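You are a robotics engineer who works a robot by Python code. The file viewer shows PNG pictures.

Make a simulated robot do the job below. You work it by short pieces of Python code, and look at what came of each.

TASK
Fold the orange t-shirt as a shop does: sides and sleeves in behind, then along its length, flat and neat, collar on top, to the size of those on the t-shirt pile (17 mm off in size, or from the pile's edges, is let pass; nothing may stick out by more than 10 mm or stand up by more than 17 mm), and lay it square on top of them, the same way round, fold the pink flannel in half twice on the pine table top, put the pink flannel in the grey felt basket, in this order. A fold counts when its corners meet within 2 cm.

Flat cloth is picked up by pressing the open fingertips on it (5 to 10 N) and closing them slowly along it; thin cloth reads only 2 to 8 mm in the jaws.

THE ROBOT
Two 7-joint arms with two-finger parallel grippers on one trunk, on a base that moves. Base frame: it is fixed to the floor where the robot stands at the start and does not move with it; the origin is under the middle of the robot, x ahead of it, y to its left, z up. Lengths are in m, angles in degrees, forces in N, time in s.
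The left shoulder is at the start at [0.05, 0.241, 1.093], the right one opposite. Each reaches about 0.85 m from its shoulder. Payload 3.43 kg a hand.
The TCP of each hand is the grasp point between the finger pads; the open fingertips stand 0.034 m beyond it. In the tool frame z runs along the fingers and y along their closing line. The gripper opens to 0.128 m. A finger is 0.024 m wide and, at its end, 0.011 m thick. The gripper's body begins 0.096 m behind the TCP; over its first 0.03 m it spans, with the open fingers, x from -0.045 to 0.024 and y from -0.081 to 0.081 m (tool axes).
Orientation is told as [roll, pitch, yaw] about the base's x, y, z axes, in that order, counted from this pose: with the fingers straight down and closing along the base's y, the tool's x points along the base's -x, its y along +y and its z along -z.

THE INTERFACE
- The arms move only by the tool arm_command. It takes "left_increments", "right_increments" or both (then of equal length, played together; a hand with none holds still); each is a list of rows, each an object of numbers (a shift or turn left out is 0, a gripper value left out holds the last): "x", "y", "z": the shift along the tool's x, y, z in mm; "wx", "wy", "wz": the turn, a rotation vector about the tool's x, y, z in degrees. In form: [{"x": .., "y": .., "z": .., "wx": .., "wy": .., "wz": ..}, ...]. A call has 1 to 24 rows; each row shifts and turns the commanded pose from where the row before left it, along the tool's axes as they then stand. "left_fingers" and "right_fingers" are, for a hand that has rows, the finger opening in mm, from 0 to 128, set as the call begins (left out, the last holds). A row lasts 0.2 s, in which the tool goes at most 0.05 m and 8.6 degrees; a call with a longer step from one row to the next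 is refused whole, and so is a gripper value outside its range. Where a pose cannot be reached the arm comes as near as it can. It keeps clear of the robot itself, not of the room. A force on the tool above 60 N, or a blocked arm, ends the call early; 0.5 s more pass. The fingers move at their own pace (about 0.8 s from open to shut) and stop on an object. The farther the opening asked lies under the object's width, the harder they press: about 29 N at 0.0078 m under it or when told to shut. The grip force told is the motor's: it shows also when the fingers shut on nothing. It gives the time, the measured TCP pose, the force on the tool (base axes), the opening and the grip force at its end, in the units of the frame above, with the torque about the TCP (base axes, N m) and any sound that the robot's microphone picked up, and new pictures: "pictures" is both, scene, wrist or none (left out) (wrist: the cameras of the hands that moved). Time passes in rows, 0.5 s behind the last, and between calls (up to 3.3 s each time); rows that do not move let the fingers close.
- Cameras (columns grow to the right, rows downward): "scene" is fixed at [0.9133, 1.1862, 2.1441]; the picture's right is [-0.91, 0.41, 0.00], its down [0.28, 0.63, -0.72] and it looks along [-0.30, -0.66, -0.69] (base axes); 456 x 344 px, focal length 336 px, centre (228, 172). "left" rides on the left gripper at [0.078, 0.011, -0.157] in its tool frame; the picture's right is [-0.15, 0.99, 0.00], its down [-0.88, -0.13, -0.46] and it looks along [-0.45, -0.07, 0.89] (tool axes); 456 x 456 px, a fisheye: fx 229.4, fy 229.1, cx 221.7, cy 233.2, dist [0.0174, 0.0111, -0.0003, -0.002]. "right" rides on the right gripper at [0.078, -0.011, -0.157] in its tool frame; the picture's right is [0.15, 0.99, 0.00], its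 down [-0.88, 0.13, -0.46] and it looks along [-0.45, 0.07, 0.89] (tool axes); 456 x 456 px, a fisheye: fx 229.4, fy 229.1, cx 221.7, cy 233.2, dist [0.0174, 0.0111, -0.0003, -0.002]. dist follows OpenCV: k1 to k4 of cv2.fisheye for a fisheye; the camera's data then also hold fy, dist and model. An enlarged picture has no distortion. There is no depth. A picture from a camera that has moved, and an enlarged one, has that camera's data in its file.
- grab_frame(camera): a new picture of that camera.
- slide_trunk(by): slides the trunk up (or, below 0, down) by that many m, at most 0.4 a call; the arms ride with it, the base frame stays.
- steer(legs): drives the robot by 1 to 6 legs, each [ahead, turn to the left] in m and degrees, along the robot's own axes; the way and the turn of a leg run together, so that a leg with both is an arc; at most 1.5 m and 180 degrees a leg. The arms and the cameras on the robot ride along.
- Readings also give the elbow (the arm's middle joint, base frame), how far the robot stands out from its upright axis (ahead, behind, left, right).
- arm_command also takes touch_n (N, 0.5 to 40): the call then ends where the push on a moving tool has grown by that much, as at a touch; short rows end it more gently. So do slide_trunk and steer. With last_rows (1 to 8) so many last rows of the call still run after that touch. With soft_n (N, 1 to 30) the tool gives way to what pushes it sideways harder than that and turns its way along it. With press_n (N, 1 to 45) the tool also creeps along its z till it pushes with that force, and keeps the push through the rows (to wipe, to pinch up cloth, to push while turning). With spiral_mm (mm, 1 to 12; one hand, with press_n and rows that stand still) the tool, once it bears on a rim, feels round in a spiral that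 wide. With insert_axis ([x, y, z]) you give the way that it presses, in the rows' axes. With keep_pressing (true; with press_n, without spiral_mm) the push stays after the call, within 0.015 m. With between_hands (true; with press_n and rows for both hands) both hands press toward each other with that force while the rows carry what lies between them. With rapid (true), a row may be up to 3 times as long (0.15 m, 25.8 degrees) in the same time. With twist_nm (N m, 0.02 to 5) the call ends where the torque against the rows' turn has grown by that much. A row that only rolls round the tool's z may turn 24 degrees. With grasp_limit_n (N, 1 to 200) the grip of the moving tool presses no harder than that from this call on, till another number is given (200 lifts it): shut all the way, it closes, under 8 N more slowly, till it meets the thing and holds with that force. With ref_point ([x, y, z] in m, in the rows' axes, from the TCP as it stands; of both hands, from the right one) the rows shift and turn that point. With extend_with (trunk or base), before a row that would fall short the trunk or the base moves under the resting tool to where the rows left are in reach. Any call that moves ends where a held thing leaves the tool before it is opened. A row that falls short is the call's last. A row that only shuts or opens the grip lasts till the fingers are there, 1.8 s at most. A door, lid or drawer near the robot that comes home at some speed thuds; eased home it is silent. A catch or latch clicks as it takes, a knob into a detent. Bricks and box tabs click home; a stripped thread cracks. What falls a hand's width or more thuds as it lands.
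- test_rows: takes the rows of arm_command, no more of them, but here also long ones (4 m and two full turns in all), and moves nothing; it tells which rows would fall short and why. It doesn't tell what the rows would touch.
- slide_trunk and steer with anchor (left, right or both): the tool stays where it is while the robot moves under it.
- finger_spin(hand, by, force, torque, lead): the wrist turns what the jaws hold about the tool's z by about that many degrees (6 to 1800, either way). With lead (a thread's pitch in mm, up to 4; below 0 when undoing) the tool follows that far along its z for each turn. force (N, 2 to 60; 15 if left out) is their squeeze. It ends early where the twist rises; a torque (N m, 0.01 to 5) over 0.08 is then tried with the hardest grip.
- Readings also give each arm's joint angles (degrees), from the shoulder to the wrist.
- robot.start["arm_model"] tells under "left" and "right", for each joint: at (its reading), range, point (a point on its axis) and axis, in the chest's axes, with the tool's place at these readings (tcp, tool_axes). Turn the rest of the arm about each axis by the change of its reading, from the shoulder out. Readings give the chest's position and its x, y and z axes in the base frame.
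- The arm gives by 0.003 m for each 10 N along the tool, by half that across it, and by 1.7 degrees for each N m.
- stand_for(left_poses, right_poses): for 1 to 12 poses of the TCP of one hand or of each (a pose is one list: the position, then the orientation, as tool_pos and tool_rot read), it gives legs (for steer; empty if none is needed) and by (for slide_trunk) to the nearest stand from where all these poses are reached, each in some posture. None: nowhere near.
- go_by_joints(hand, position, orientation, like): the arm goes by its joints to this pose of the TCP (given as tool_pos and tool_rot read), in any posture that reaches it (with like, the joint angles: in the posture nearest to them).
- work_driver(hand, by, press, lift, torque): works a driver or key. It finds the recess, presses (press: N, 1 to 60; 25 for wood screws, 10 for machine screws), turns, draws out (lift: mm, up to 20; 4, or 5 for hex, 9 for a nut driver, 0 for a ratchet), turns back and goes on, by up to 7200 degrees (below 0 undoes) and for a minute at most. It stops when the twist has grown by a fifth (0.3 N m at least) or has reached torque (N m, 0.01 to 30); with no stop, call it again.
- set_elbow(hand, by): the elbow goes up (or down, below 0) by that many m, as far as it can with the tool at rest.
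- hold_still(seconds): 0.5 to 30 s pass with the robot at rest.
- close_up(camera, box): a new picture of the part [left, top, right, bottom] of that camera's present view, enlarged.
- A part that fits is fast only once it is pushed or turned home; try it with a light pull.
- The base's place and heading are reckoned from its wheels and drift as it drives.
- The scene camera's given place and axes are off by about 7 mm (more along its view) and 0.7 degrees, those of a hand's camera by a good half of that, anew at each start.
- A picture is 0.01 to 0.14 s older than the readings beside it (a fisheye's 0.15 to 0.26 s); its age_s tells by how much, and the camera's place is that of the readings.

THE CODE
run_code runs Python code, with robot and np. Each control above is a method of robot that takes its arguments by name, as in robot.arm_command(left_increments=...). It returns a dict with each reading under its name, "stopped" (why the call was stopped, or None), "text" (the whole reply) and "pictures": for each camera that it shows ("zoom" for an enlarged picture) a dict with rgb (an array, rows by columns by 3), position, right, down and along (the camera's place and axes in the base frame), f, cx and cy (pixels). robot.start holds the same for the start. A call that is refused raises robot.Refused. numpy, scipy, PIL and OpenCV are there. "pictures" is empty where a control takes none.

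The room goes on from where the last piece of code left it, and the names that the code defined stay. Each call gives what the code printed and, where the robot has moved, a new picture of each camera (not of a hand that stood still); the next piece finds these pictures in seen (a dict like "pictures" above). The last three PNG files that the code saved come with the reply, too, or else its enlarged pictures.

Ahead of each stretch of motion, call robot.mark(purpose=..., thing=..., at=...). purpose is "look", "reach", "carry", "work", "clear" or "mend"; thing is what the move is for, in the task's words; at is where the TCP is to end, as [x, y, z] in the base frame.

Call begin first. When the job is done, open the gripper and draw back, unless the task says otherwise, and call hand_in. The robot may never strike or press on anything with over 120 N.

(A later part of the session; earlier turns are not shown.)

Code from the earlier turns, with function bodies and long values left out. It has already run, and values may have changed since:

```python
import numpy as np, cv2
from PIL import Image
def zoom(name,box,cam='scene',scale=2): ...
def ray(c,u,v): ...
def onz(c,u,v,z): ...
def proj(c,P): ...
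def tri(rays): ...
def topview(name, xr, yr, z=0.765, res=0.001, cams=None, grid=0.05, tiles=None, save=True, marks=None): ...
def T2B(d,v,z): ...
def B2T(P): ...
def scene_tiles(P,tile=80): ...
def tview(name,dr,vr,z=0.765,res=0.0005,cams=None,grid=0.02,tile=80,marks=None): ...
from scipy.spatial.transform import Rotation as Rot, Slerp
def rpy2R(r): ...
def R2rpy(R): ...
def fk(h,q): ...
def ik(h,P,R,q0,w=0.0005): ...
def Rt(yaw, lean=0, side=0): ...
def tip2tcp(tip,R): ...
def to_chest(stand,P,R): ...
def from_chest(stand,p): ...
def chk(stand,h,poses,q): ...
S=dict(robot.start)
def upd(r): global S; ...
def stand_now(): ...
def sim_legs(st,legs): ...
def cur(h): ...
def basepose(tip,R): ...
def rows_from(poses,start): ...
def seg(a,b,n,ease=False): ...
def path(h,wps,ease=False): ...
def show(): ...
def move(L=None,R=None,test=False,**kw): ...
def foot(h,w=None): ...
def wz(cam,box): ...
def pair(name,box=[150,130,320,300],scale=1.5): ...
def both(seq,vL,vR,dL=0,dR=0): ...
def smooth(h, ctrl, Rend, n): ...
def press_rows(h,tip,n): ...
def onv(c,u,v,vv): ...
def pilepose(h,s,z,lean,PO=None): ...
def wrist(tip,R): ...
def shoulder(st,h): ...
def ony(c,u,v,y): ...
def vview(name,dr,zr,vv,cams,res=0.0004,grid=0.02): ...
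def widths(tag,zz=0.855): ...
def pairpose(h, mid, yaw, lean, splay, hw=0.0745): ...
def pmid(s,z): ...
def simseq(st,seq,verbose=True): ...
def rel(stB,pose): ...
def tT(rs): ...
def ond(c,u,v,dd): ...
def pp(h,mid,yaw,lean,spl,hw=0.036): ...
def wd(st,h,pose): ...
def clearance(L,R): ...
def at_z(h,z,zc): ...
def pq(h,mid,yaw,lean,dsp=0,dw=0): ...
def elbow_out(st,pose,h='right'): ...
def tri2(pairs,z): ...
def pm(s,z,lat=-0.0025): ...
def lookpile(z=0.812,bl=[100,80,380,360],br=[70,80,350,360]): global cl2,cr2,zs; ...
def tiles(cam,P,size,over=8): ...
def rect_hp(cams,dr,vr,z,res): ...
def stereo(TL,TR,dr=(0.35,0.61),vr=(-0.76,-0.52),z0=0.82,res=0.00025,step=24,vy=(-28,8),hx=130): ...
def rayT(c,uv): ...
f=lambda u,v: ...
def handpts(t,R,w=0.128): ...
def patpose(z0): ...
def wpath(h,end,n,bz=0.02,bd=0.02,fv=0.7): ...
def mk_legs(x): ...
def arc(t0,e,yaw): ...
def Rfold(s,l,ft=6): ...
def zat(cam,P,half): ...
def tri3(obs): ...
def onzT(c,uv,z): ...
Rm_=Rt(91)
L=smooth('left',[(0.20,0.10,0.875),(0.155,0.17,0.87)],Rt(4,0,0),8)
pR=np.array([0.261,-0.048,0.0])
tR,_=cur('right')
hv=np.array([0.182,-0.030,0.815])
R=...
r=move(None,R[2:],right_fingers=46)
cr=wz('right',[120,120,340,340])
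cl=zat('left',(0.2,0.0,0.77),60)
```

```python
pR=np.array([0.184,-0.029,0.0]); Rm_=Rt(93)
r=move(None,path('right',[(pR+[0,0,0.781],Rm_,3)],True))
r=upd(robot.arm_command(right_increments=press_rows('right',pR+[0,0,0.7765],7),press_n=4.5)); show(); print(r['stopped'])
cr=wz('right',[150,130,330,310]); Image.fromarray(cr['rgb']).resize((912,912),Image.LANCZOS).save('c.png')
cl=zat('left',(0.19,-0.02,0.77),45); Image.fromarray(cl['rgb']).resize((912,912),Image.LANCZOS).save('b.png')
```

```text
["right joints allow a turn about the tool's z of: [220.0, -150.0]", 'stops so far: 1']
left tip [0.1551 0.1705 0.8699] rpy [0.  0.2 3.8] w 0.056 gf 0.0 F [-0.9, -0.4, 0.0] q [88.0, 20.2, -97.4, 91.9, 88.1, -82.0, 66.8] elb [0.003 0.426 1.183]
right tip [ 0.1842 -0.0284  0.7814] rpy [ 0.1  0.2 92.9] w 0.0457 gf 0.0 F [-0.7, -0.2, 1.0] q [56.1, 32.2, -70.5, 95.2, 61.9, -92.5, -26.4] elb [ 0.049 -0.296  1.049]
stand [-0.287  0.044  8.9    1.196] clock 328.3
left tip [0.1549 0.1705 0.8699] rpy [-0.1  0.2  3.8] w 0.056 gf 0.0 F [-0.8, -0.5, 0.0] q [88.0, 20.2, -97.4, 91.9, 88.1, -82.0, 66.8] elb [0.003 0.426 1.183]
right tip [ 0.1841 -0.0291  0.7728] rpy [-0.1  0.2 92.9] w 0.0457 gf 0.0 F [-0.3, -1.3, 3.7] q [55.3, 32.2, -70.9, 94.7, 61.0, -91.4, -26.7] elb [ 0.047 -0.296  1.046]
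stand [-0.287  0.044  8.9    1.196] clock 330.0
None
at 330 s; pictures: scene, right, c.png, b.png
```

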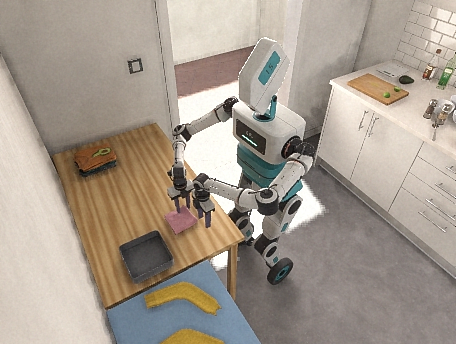

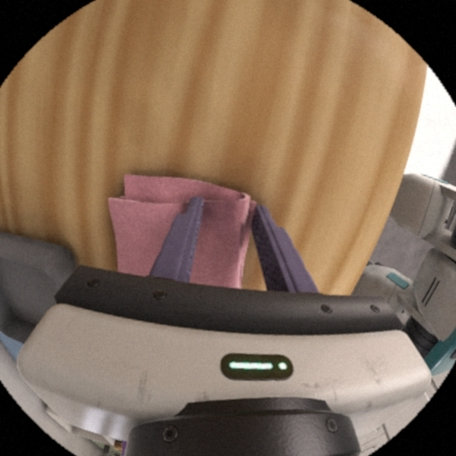

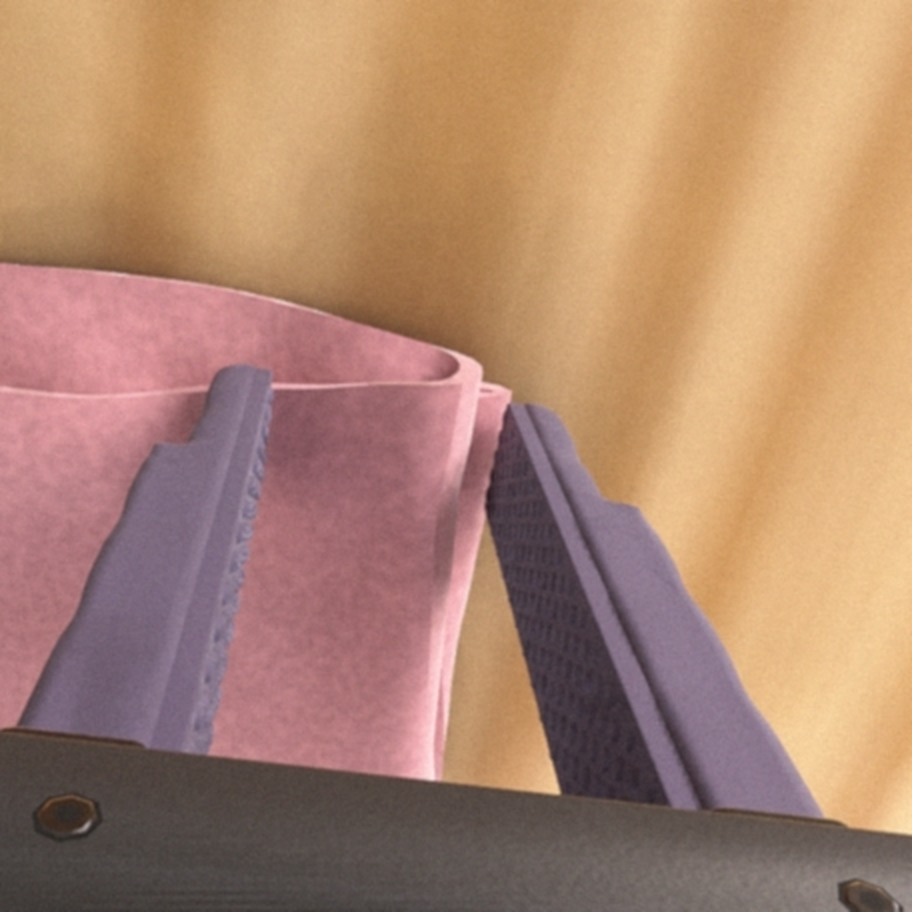

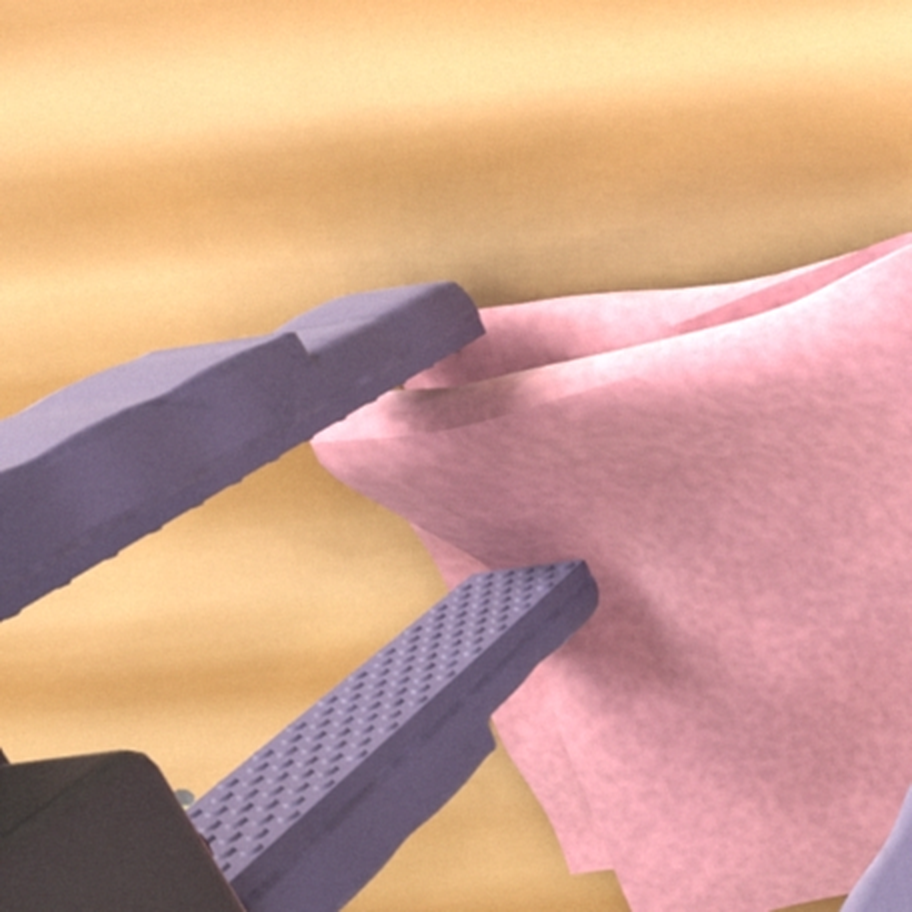

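```python
tR,_=cur('right'); p=np.array([tR[0],tR[1],0.7748])
r=move(None,[(p,Rm_)]*9,right_fingers=0,grasp_limit_n=7.5)
cr=wz('right',[150,130,330,310]); Image.fromarray(cr['rgb']).resize((912,912),Image.LANCZOS).save('c.png')
cl=zat('left',(0.19,-0.02,0.77),45); Image.fromarray(cl['rgb']).resize((912,912),Image.LANCZOS).save('b.png')
```

```text
["right joints allow a turn about the tool's z of: [220.0, -150.0]", 'stops so far: 1']
left tip [0.155  0.1705 0.8698] rpy [-0.1  0.2  3.8] w 0.056 gf 0.1 F [-0.9, -0.5, 0.0] q [88.0, 20.2, -97.4, 91.9, 88.1, -82.0, 66.8] elb [0.003 0.426 1.183]
right tip [ 0.1846 -0.0293  0.7741] rpy [ 0.2 -0.2 93.3] w 0.0203 gf 0.8 F [0.1, -0.1, 2.3] q [55.3, 32.3, -70.6, 94.6, 61.6, -91.4, -27.4] elb [ 0.047 -0.296  1.046]
stand [-0.287  0.044  8.9    1.196] clock 332.3
at 332 s; pictures: scene, right, c.png, b.png
```

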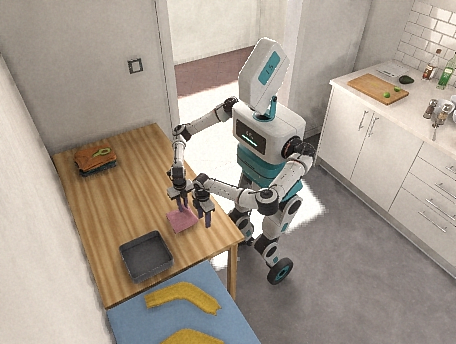

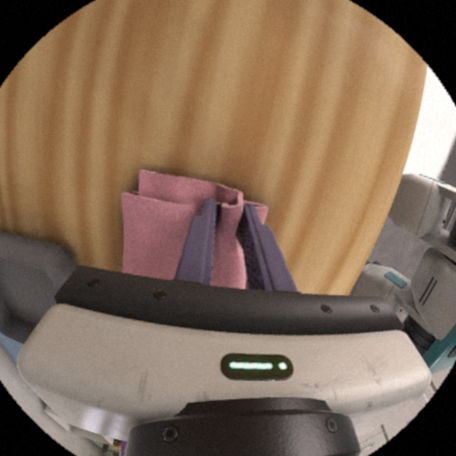

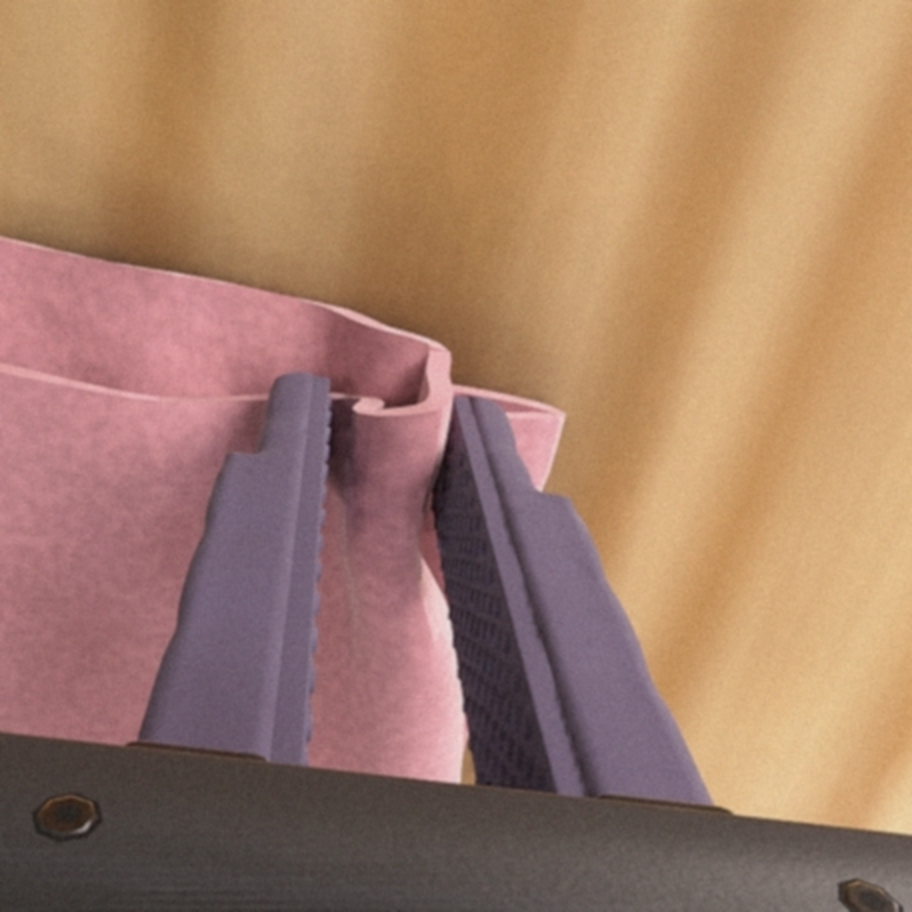

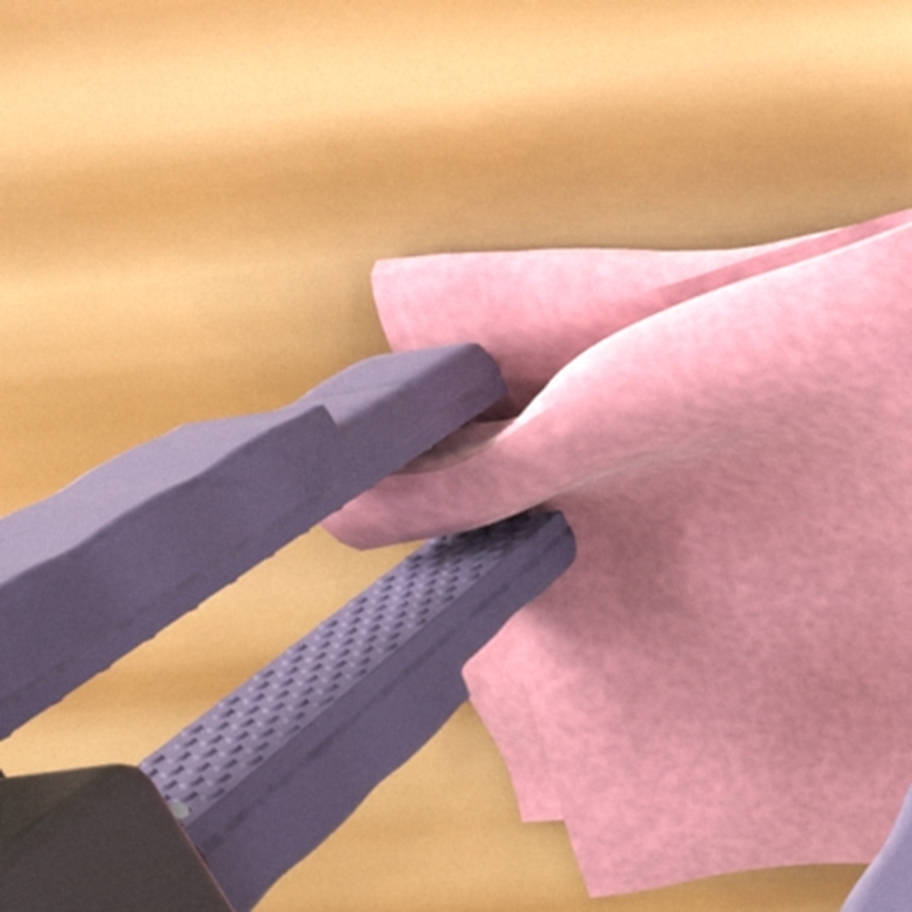

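```python
tR,_=cur('right')
r=move(None,[(np.array([tR[0],tR[1],0.7752]),Rm_)]*2,right_fingers=0,grasp_limit_n=25)
print(S['right_gripper_width'])
wp=[(0.184,-0.029,0.779,0),(0.184,-0.027,0.792,0),(0.182,-0.020,0.812,1),(0.179,-0.007,0.835,2),(0.176,0.013,0.856,4),(0.172,0.039,0.871,7),(0.168,0.068,0.877,10),(0.164,0.098,0.873,13),(0.160,0.126,0.860,15),(0.157,0.149,0.842,17),(0.154,0.165,0.822,19),(0.152,0.173,0.806,20)]
R=[(np.array(w[:3]),Rt(93,0,-w[3])) for w in wp]
L=smooth('left',[(0.14,0.30,0.885),(0.12,0.43,0.89)],Rt(4,0,-6),10); L+=[L[-1]]*2
print(clearance(L,R)); r=move(L,R,test=True)
if 'every row' in r['text'] and min(clearance(L,R))>0.03 and S['right_gripper_width']>0.004:
    r=move(L,R)
    cr=wz('right',[90,80,390,380]); Image.fromarray(cr['rgb']).resize((912,912),Image.LANCZOS).save('c.png')
    cl=zat('left',(0.2,0.12,0.77),80); Image.fromarray(cl['rgb']).resize((912,912),Image.LANCZOS).save('b.png')
    z=zoom('a',[160,195,230,265],scale=2)
```

```text
["right joints allow a turn about the tool's z of: [220.0, -150.0]", 'stops so far: 1']
left tip [0.155  0.1705 0.8699] rpy [-0.1  0.2  3.8] w 0.056 gf 0.2 F [-0.9, -0.5, 0.0] q [88.0, 20.2, -97.4, 91.9, 88.1, -82.0, 66.8] elb [0.003 0.426 1.183]
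right tip [ 0.1838 -0.0298  0.7747] rpy [ 0.1  0.1 92.8] w 0.0095 gf 21.6 F [0.5, 0.1, 1.8] q [55.3, 32.3, -70.6, 94.8, 61.4, -91.7, -26.7] elb [ 0.047 -0.296  1.046]
stand [-0.287  0.044  8.9    1.196] clock 333.1
0.0095
[0.067, 0.089, 0.108, 0.125, 0.135, 0.134, 0.127, 0.113, 0.098, 0.081, 0.049, 0.033]
right hand would fall short: row 11, 12 (row 11: the arm would meet the robot's body; short by 0.003 m and 0.0 degrees; no clear posture reaches the last pose from here; it does with the base 0.1 m ahead and 0.0 to the left and the trunk moved by -0.3; it does with the tool turned by [5.0, -28.0, 10.0] degrees about the base axes; with extend_with the robot looks for a place from which the rows are in reach)
at 333 s; pictures: scene, right
```

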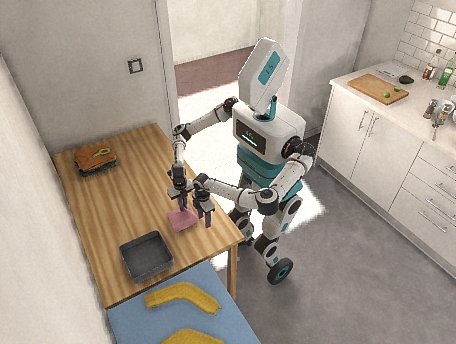

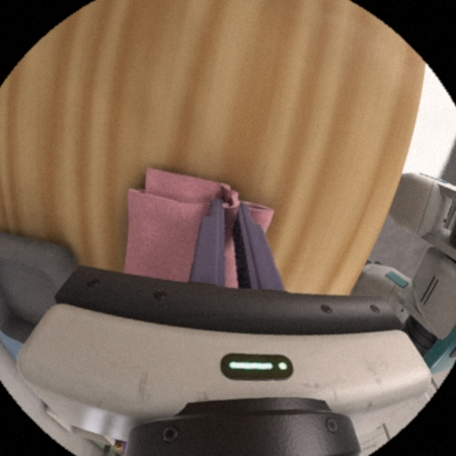

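```python
for k in(0.5,0.3,0.1):
    R=[(np.array(w[:3]),Rt(93,0,-w[3]*k)) for w in wp]
    r=move(L,R,test=True)
    if 'every row' in r['text']: break
print(k,clearance(L,R))
if 'every row' in r['text'] and min(clearance(L,R))>0.03:
    r=move(L,R)
    cr=wz('right',[90,80,390,380]); Image.fromarray(cr['rgb']).resize((912,912),Image.LANCZOS).save('c.png')
    cl=zat('left',(0.2,0.12,0.77),80); Image.fromarray(cl['rgb']).resize((912,912),Image.LANCZOS).save('b.png')
    z=zoom('a',[160,195,230,265],scale=2)
```

```text
every row is in reach
0.5 [0.067, 0.089, 0.109, 0.128, 0.141, 0.147, 0.146, 0.139, 0.128, 0.115, 0.093, 0.082]
["left joints allow a turn about the tool's z of: [200.0, -140.0]", "right joints allow a turn about the tool's z of: [190.0, -150.0]", 'stops so far: 1']
left tip [0.1203 0.43   0.8905] rpy [-5.9  0.4  4.2] w 0.056 gf 0.1 F [0.1, -0.4, 1.8] q [88.5, 61.4, -94.6, 97.8, 93.7, -81.5, 31.1] elb [-0.154  0.577  1.19 ]
right tip [0.1516 0.1736 0.8057] rpy [ 0.5 10.1 93.3] w 0.0095 gf 22.3 F [-0.3, -0.7, -0.5] q [71.1, -10.0, -86.6, 58.7, 68.5, -95.9, -15.5] elb [ 0.069 -0.067  1.099]
stand [-0.287  0.044  8.9    1.196] clock 336.0
Traceback (most recent call last):
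  File "code138", line 9, in <module>
    cl=zat('left',(0.2,0.12,0.77),80); Image.fromarray(cl['rgb']).resize((912,912),Image.LANCZOS).save('b.png')
  File "code130", line 4, in zat
    return wz(cam,[int(uv[0]-half),int(uv[1]-hh),int(uv[0]+half),int(uv[1]+hh)])
  File "code19", line 4, in wz
    c=dict(robot.close_up(camera=cam,box=box)['pictures']['zoom'])
           ~~~~~~~~~~~~~~^^^^^^^^^^^^^^^^^^^^
Refused: -6 is not a number from 0 to 456
at 336 s; pictures: scene, right, left, c.png
```

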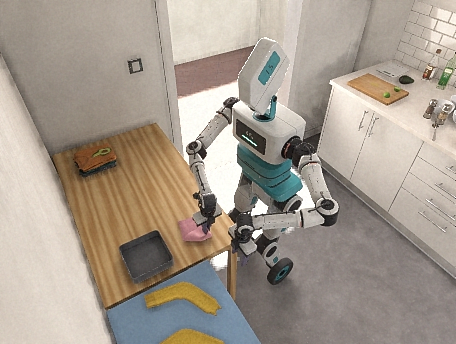

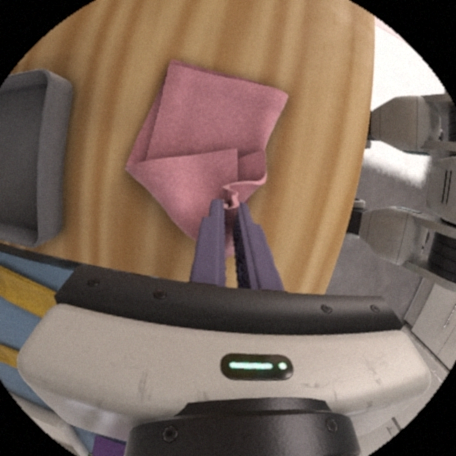

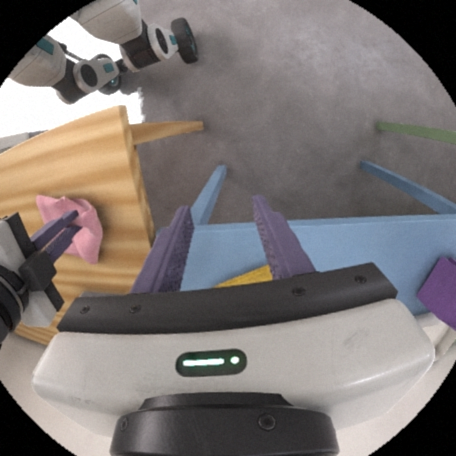

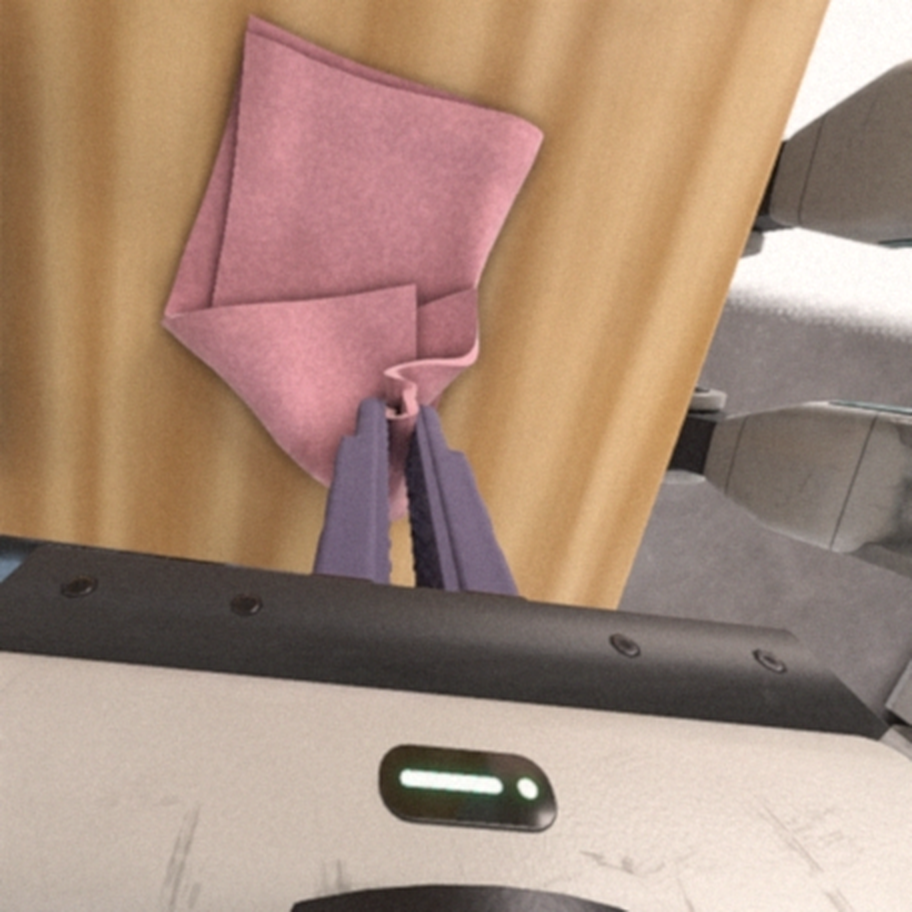

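```python
def zat(cam,P,half):
    c0=dict(robot.grab_frame(camera=cam)['pictures'][cam]); uv=proj(c0,np.array([T2B(*P)]))[0]
    hh=half if cam!='scene' else half*344/456; H=456 if cam!='scene' else 344
    u=np.clip(uv[0],half,456-half); v=np.clip(uv[1],hh,H-hh)
    return wz(cam,[int(u-half),int(v-hh),int(u+half),int(v+hh)])
cr=wz('right',[100,40,340,280])
tview('b',(0.10,0.33),(-0.05,0.25),z=0.766,res=0.0003,cams=[cr],marks=foot('right'))
z=zoom('a',[160,195,230,265],scale=2)
```

```text
a 1653.8 390.2 -113.0 (344, 456, 3)
at 336 s; pictures: b.png, a.png
```

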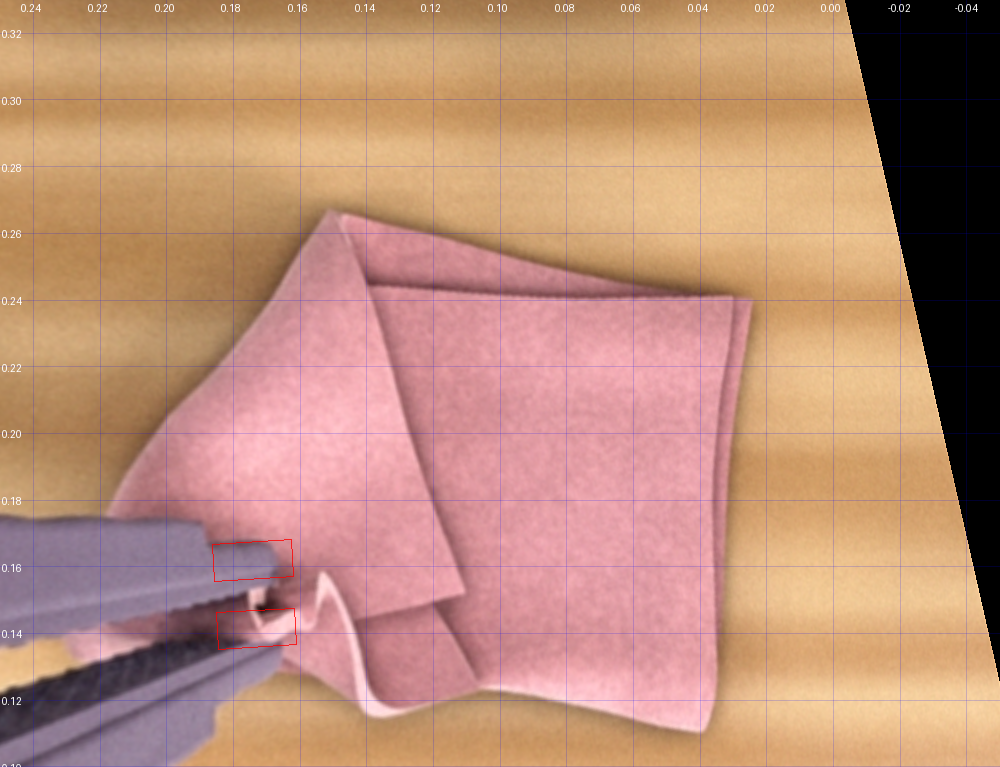

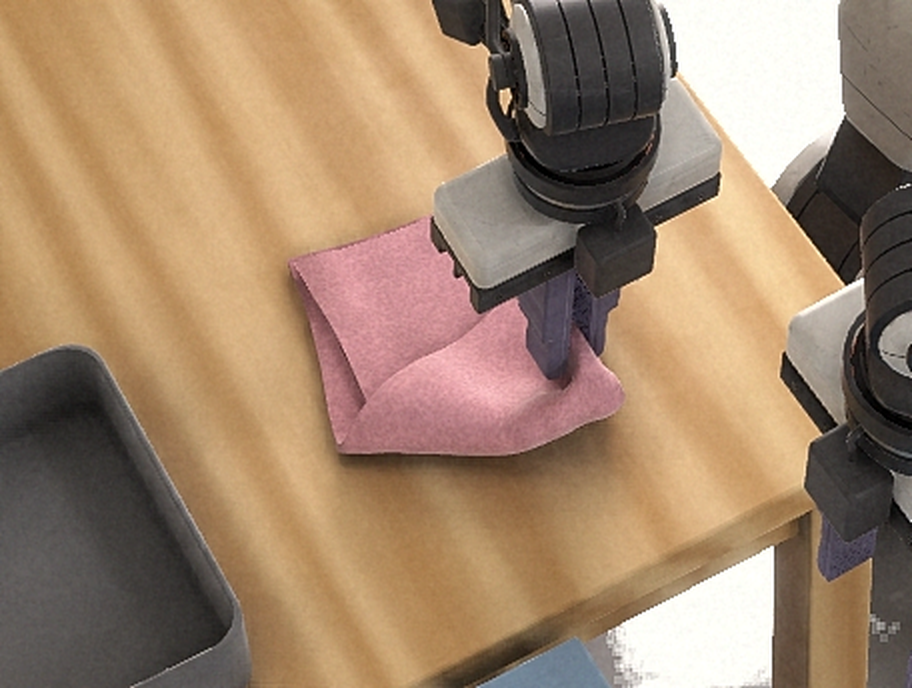

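```python
tR,RR=cur('right')
R=[(tR+np.array(o),RR) for o in[(0,0,0.0),(0,0.002,0.002),(0,0.006,0.007),(0,0.010,0.018),(0,0.010,0.036),(0,0.0,0.056)]]
P0=R[-1][0]; Pe=np.array([0.175,-0.135,0.875]); sl=Slerp([0,1],Rot.from_matrix([RR,Rt(90,0,5)]))
for i in range(1,11):
    s=i/10; s=0.6*s+0.4*(0.5-0.5*np.cos(np.pi*s)); p=P0*(1-s)+Pe*s; p[2]+=0.01*np.sin(np.pi*s); R.append((p,sl(s).as_matrix()))
R+=[R[-1]]*4
Lh=(np.array([0.178,0.062,0.825]),Rt(-4))
L=[cur('left')]*6+smooth('left',[(0.15,0.25,0.89),(0.178,0.07,0.89),Lh[0]],Lh[1],14)
print(clearance(L,R)); r=move(L,R,test=True)
if 'every row' in r['text'] and min(clearance(L,R))>0.03:
    robot.mark(purpose='mend',thing='pink flannel',at=basepose(np.array([0.178,0.062,0.767]),Lh[1])[0])
    r=move(L,R,right_fingers=44,left_fingers=38)
    cl=wz('left',[130,70,430,370]); Image.fromarray(cl['rgb']).resize((912,912),Image.LANCZOS).save('c.png')
    tview('b',(0.07,0.30),(-0.02,0.29),z=0.766,res=0.0003,cams=[cl],marks=foot('left'))
    z=zoom('a',[170,195,240,265],scale=2)
```

```text
[0.08, 0.078, 0.074, 0.072, 0.074, 0.085, 0.088, 0.09, 0.093, 0.095, 0.095, 0.094, 0.093, 0.093, 0.093, 0.094, 0.08, 0.074, 0.075, 0.076]
every row is in reach
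["left joints allow a turn about the tool's z of: [230.0, -110.0]", "right joints allow a turn about the tool's z of: [200.0, -140.0]", 'stops so far: 1']
left tip [0.176  0.0619 0.8249] rpy [-0.2  0.1 -4.1] w 0.0371 gf 0.0 F [0.1, 1.7, 1.0] q [82.4, -0.3, -98.6, 71.8, 85.6, -79.4, 59.9] elb [0.029 0.319 1.151]
right tip [ 0.1748 -0.1354  0.8742] rpy [-0.1 -5.1 89.8] w 0.0436 gf 0.0 F [0.4, -0.3, 0.2] q [67.3, 58.0, -71.6, 110.6, 81.1, -88.7, -30.4] elb [ 0.005 -0.407  1.131]
stand [-0.287  0.044  8.9    1.195] clock 340.8
a 1653.8 341.0 -113.0 (344, 456, 3)
at 341 s; pictures: scene, right, left, c.png, b.png, a.png
```

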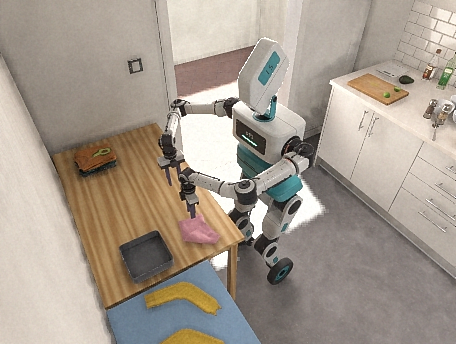

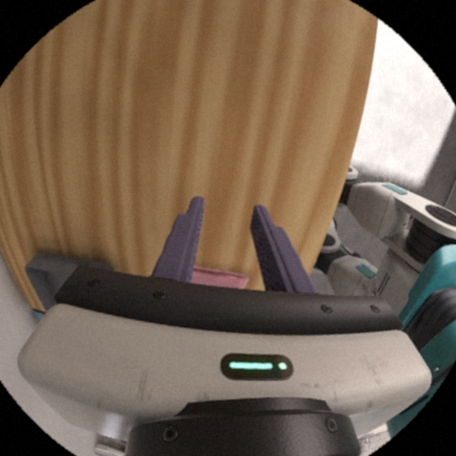

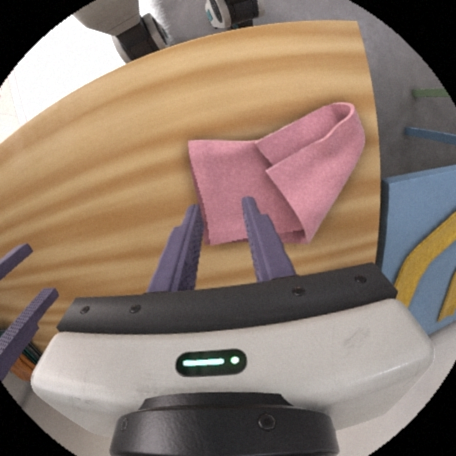

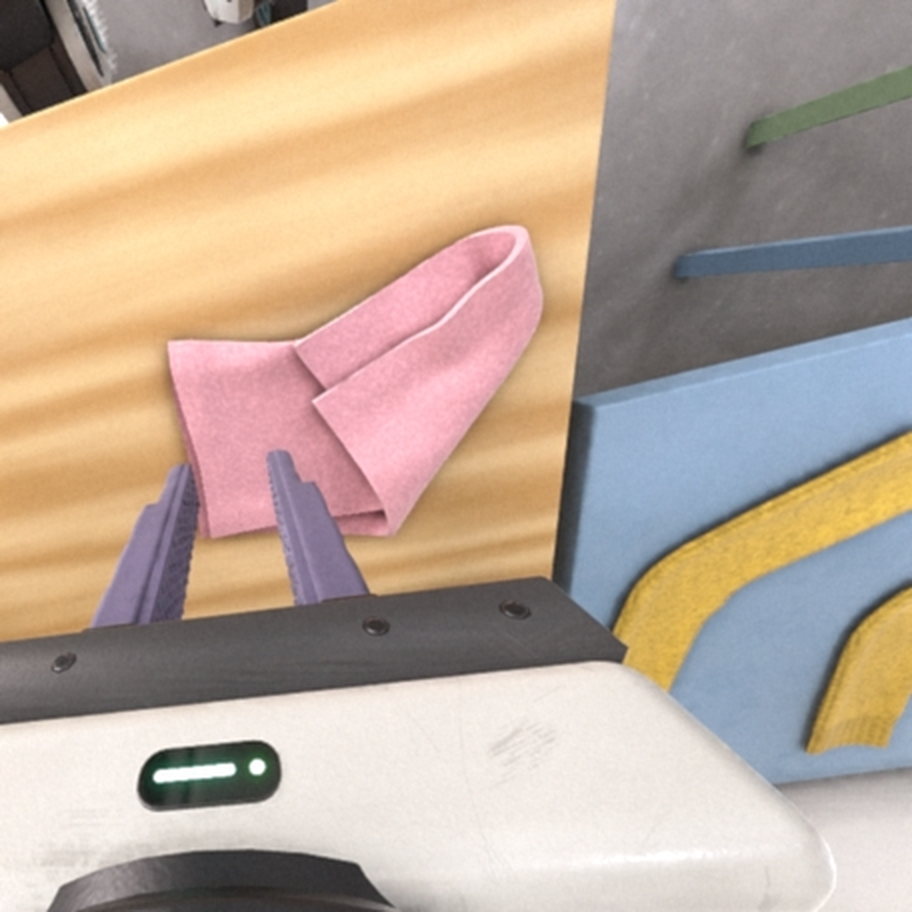

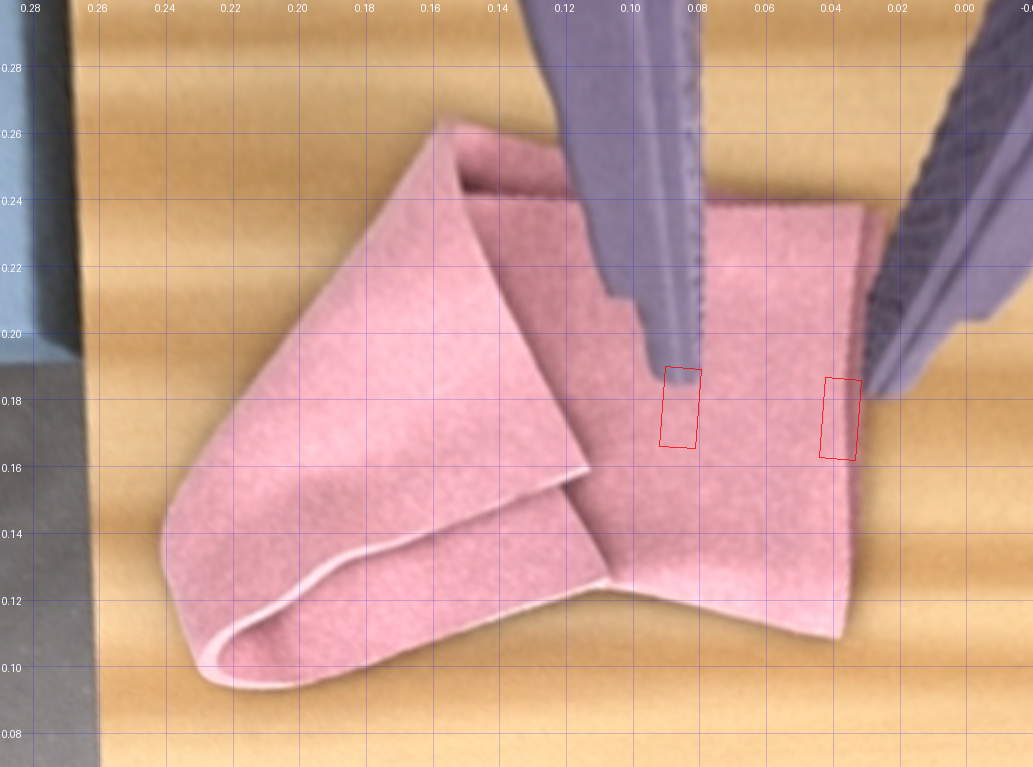

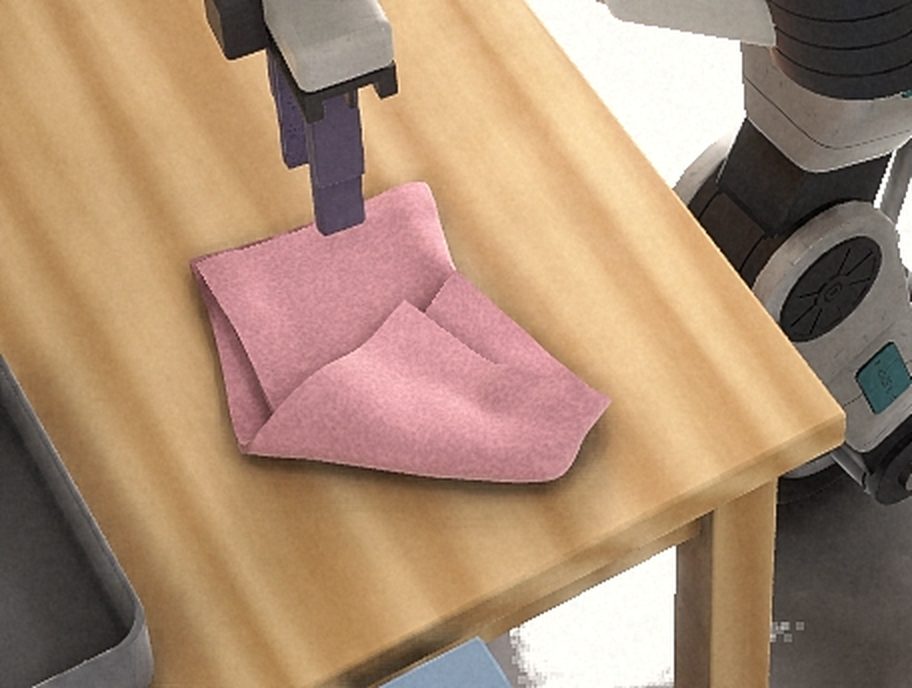

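```python
pL=np.array([0.174,0.0630,0.0]); Rf2=Rt(-4)
r=move(path('left',[(pL+[0,0,0.772],Rf2,4)],True),None)
r=upd(robot.arm_command(left_increments=press_rows('left',pL+[0,0,0.7665],9),press_n=7)); show(); print(r['stopped'])
if S['left_contact_force'][2]>4.5:
    r=upd(robot.arm_command(left_increments=[dict(x=0)]*8,press_n=7,left_fingers=0,grasp_limit_n=7.5)); show()
    if S['left_gripper_width']>0.009:
        tL,_=cur('left')
        zz=[0.768,0.773,0.785,0.805,0.83,0.858,0.886,0.913,0.938,0.959,0.974,0.982]
        L=[(np.array([tL[0]+0.012*i/11,tL[1]+0.075*(i/11)**1.3,z]),Rt(-4+4*i/11)) for i,z in enumerate(zz)]
        r=move(L,None,grasp_limit_n=25)
cl=wz('left',[130,110,370,350]); Image.fromarray(cl['rgb']).resize((912,912),Image.LANCZOS).save('c.png')
z=zoom('a',[165,175,245,260],scale=2)
```

```text
["left joints allow a turn about the tool's z of: [230.0, -110.0]", 'stops so far: 1']
left tip [0.1749 0.0627 0.7723] rpy [ 0.2 -0.2 -4.1] w 0.0371 gf 0.0 F [-0.8, -0.1, 3.2] q [77.7, -2.0, -102.5, 67.7, 82.6, -74.4, 58.9] elb [0.025 0.31  1.126]
right tip [ 0.1747 -0.1353  0.8741] rpy [ 0.  -5.1 89.8] w 0.0436 gf 0.0 F [0.6, -0.1, 0.5] q [67.2, 57.9, -71.6, 110.6, 80.9, -88.6, -30.4] elb [ 0.005 -0.407  1.132]
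stand [-0.287  0.044  8.9    1.196] clock 341.9
left tip [0.174  0.0629 0.7669] rpy [ 0.2 -0.3 -4.1] w 0.0369 gf 0.1 F [0.0, -0.1, 6.7] q [77.1, -2.0, -102.7, 67.4, 82.1, -73.9, 59.0] elb [0.025 0.31  1.122]
right tip [ 0.1746 -0.1354  0.8743] rpy [-0.1 -5.1 89.8] w 0.0436 gf 0.1 F [0.6, -0.1, 0.5] q [67.2, 57.9, -71.6, 110.6, 80.9, -88.6, -30.4] elb [ 0.005 -0.407  1.132]
stand [-0.287  0.044  8.9    1.196] clock 343.8
None
left tip [0.1737 0.0628 0.7666] rpy [ 0.3 -0.3 -4.1] w 0.005 gf 8.2 F [-0.3, 0.7, 6.7] q [77.0, -2.0, -102.7, 67.5, 81.9, -74.0, 59.0] elb [0.025 0.309 1.122]
right tip [ 0.1745 -0.1354  0.8744] rpy [-0.1 -5.1 89.8] w 0.0436 gf 0.0 F [0.5, 0.0, 0.5] q [67.2, 57.9, -71.6, 110.6, 80.9, -88.6, -30.4] elb [ 0.005 -0.407  1.132]
stand [-0.287  0.044  8.9    1.196] clock 348.2
a 1361.9 321.1 -12.1 (344, 456, 3)
at 348 s; pictures: scene, left, c.png, a.png
```

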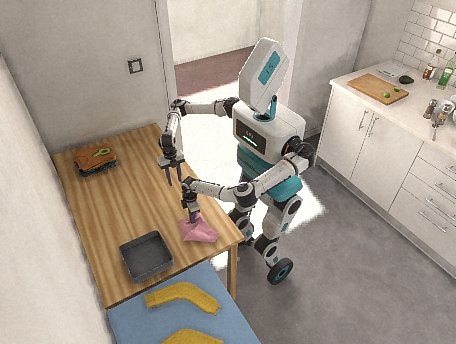

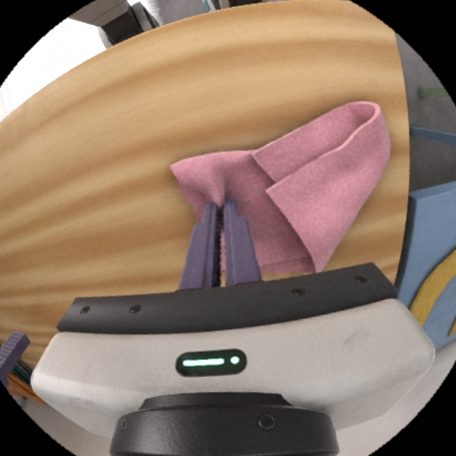

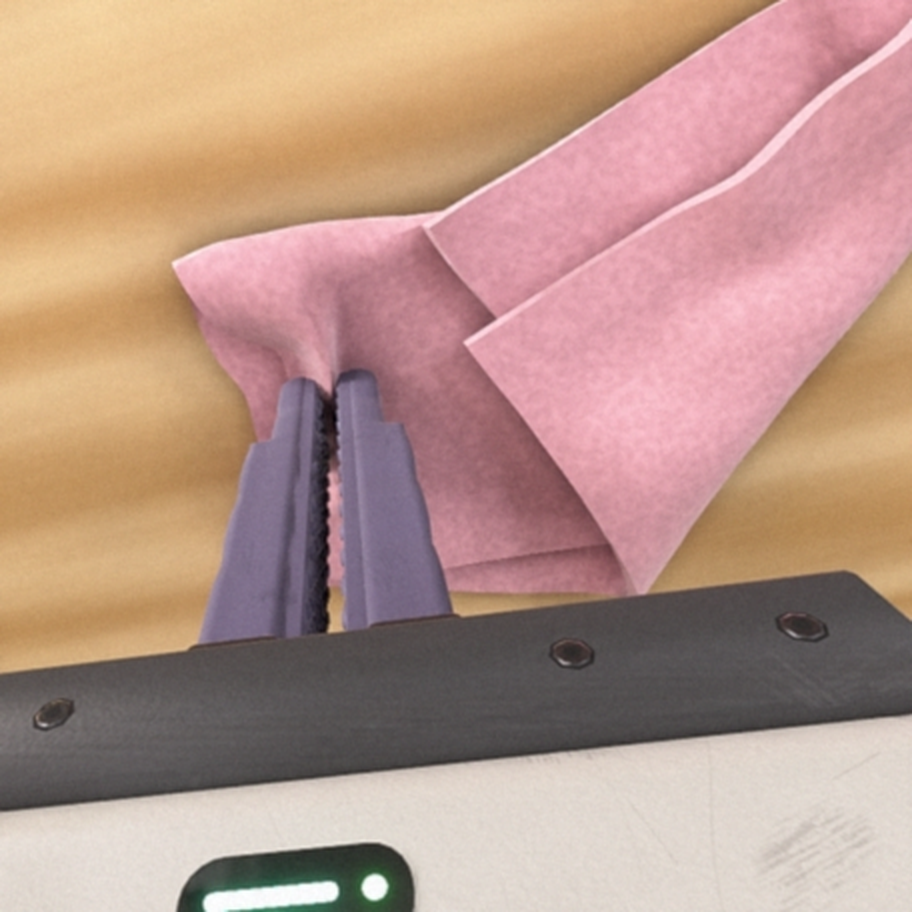

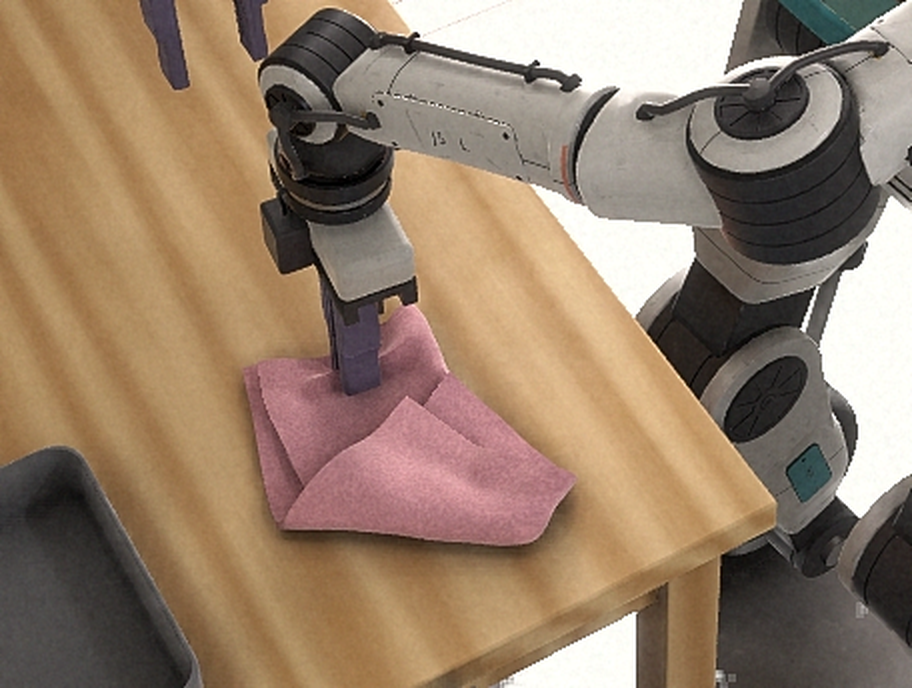

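```python
tL,_=cur('left')
r=move([(np.array([tL[0],tL[1],0.7678]),Rf2)]*3+[(np.array([tL[0],tL[1],z]),Rf2) for z in(0.771,0.779)],None,left_fingers=37,grasp_limit_n=200)
cl=wz('left',[130,110,370,350]); 
tview('b',(0.07,0.30),(-0.02,0.22),z=0.766,res=0.0003,cams=[cl],marks=foot('left'))
z=zoom('a',[175,200,225,250],scale=2)
```

```text
["left joints allow a turn about the tool's z of: [230.0, -110.0]", 'stops so far: 1']
left tip [0.1739 0.0634 0.777 ] rpy [-0.2 -0.1 -4.1] w 0.0371 gf 0.0 F [-0.5, 0.4, 1.4] q [77.9, -1.2, -101.7, 68.8, 82.5, -74.9, 59.1] elb [0.026 0.314 1.127]
right tip [ 0.1748 -0.1354  0.8743] rpy [-0.1 -5.1 89.8] w 0.0436 gf 0.1 F [0.5, -0.1, 0.4] q [67.2, 57.9, -71.6, 110.6, 81.0, -88.6, -30.4] elb [ 0.005 -0.407  1.132]
stand [-0.287  0.044  8.9    1.196] clock 349.6
a 2315.3 420.6 -192.6 (344, 456, 3)
at 350 s; pictures: scene, left, b.png, a.png
```

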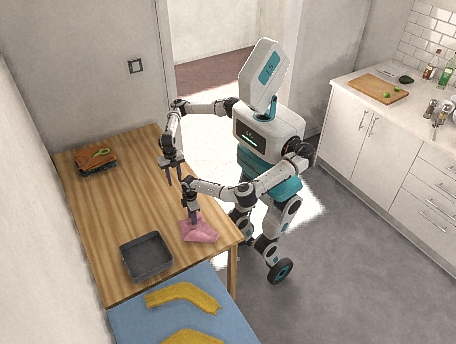

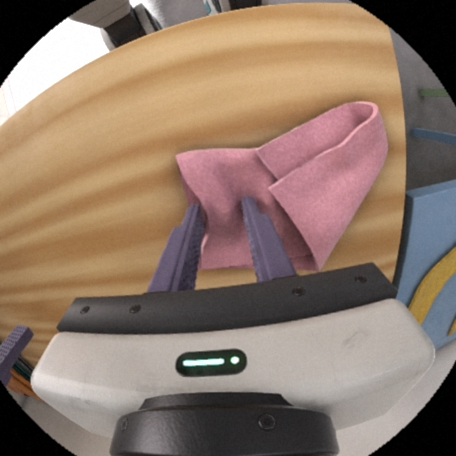

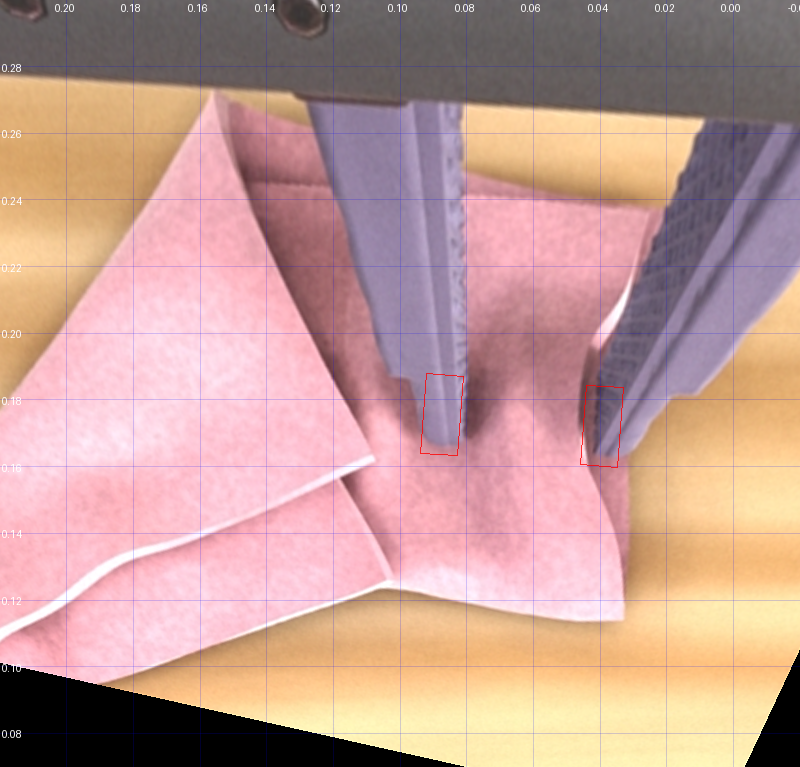

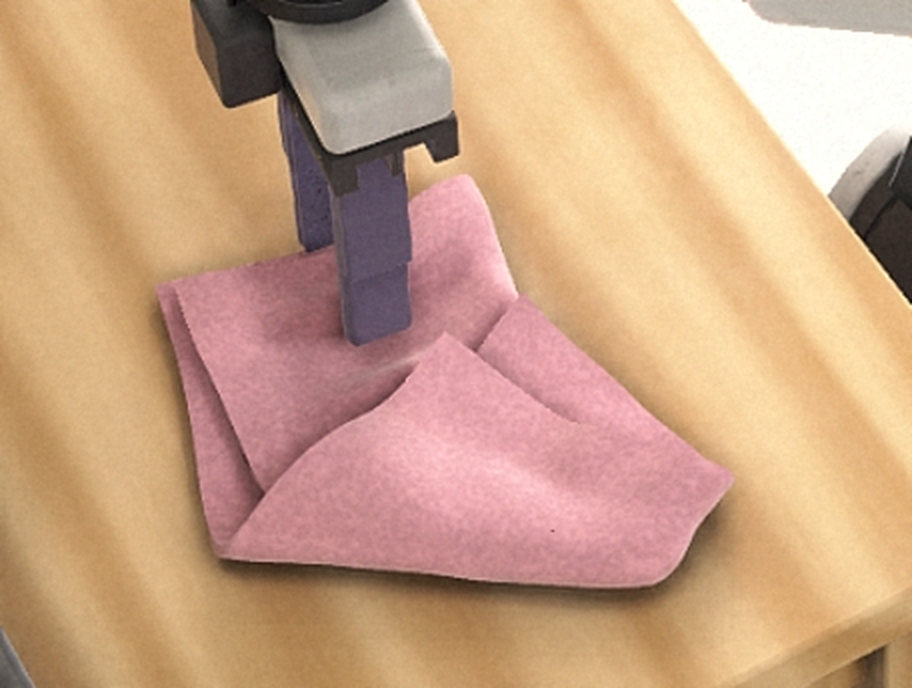

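```python
pL=np.array([0.1765,0.0705,0.0])
L=[(np.array(p),Rf2) for p in[(0.174,0.061,0.786),(0.175,0.063,0.793),(0.176,0.069,0.792),(0.1765,0.0705,0.784),(0.1765,0.0705,0.773)]]
r=move(L,None,left_fingers=46)
r=upd(robot.arm_command(left_increments=press_rows('left',pL+[0,0,0.7665],9),press_n=9)); show(); print(r['stopped'])
cl=wz('left',[130,110,370,350]); 
tview('b',(0.07,0.30),(-0.02,0.22),z=0.766,res=0.0003,cams=[cl],marks=foot('left'))
z=zoom('a',[175,200,225,250],scale=2)
```

```text
["left joints allow a turn about the tool's z of: [230.0, -110.0]", 'stops so far: 1']
left tip [0.1762 0.0702 0.7726] rpy [ 0.   0.4 -4.1] w 0.0461 gf 0.1 F [0.2, 0.4, 2.4] q [77.1, -0.8, -101.3, 67.7, 82.3, -75.3, 57.7] elb [0.025 0.316 1.123]
right tip [ 0.1748 -0.1354  0.8742] rpy [-0.1 -5.1 89.8] w 0.0436 gf 0.1 F [0.5, 0.0, 0.5] q [67.2, 57.9, -71.6, 110.6, 80.9, -88.6, -30.4] elb [ 0.005 -0.407  1.132]
stand [-0.287  0.044  8.9    1.196] clock 351.0
left tip [0.1764 0.0702 0.7668] rpy [-0.   0.3 -4.1] w 0.0461 gf 0.3 F [-0.7, 0.8, 9.1] q [76.4, -1.1, -101.5, 66.9, 81.8, -74.8, 57.3] elb [0.024 0.314 1.119]
right tip [ 0.1744 -0.1354  0.8744] rpy [-0.1 -5.1 89.8] w 0.0436 gf 0.1 F [0.6, -0.1, 0.5] q [67.2, 57.9, -71.6, 110.6, 80.9, -88.6, -30.4] elb [ 0.005 -0.407  1.132]
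stand [-0.287  0.044  8.9    1.196] clock 352.9
None
a 2315.3 420.6 -192.6 (344, 456, 3)
at 353 s; pictures: scene, left, b.png, a.png
```

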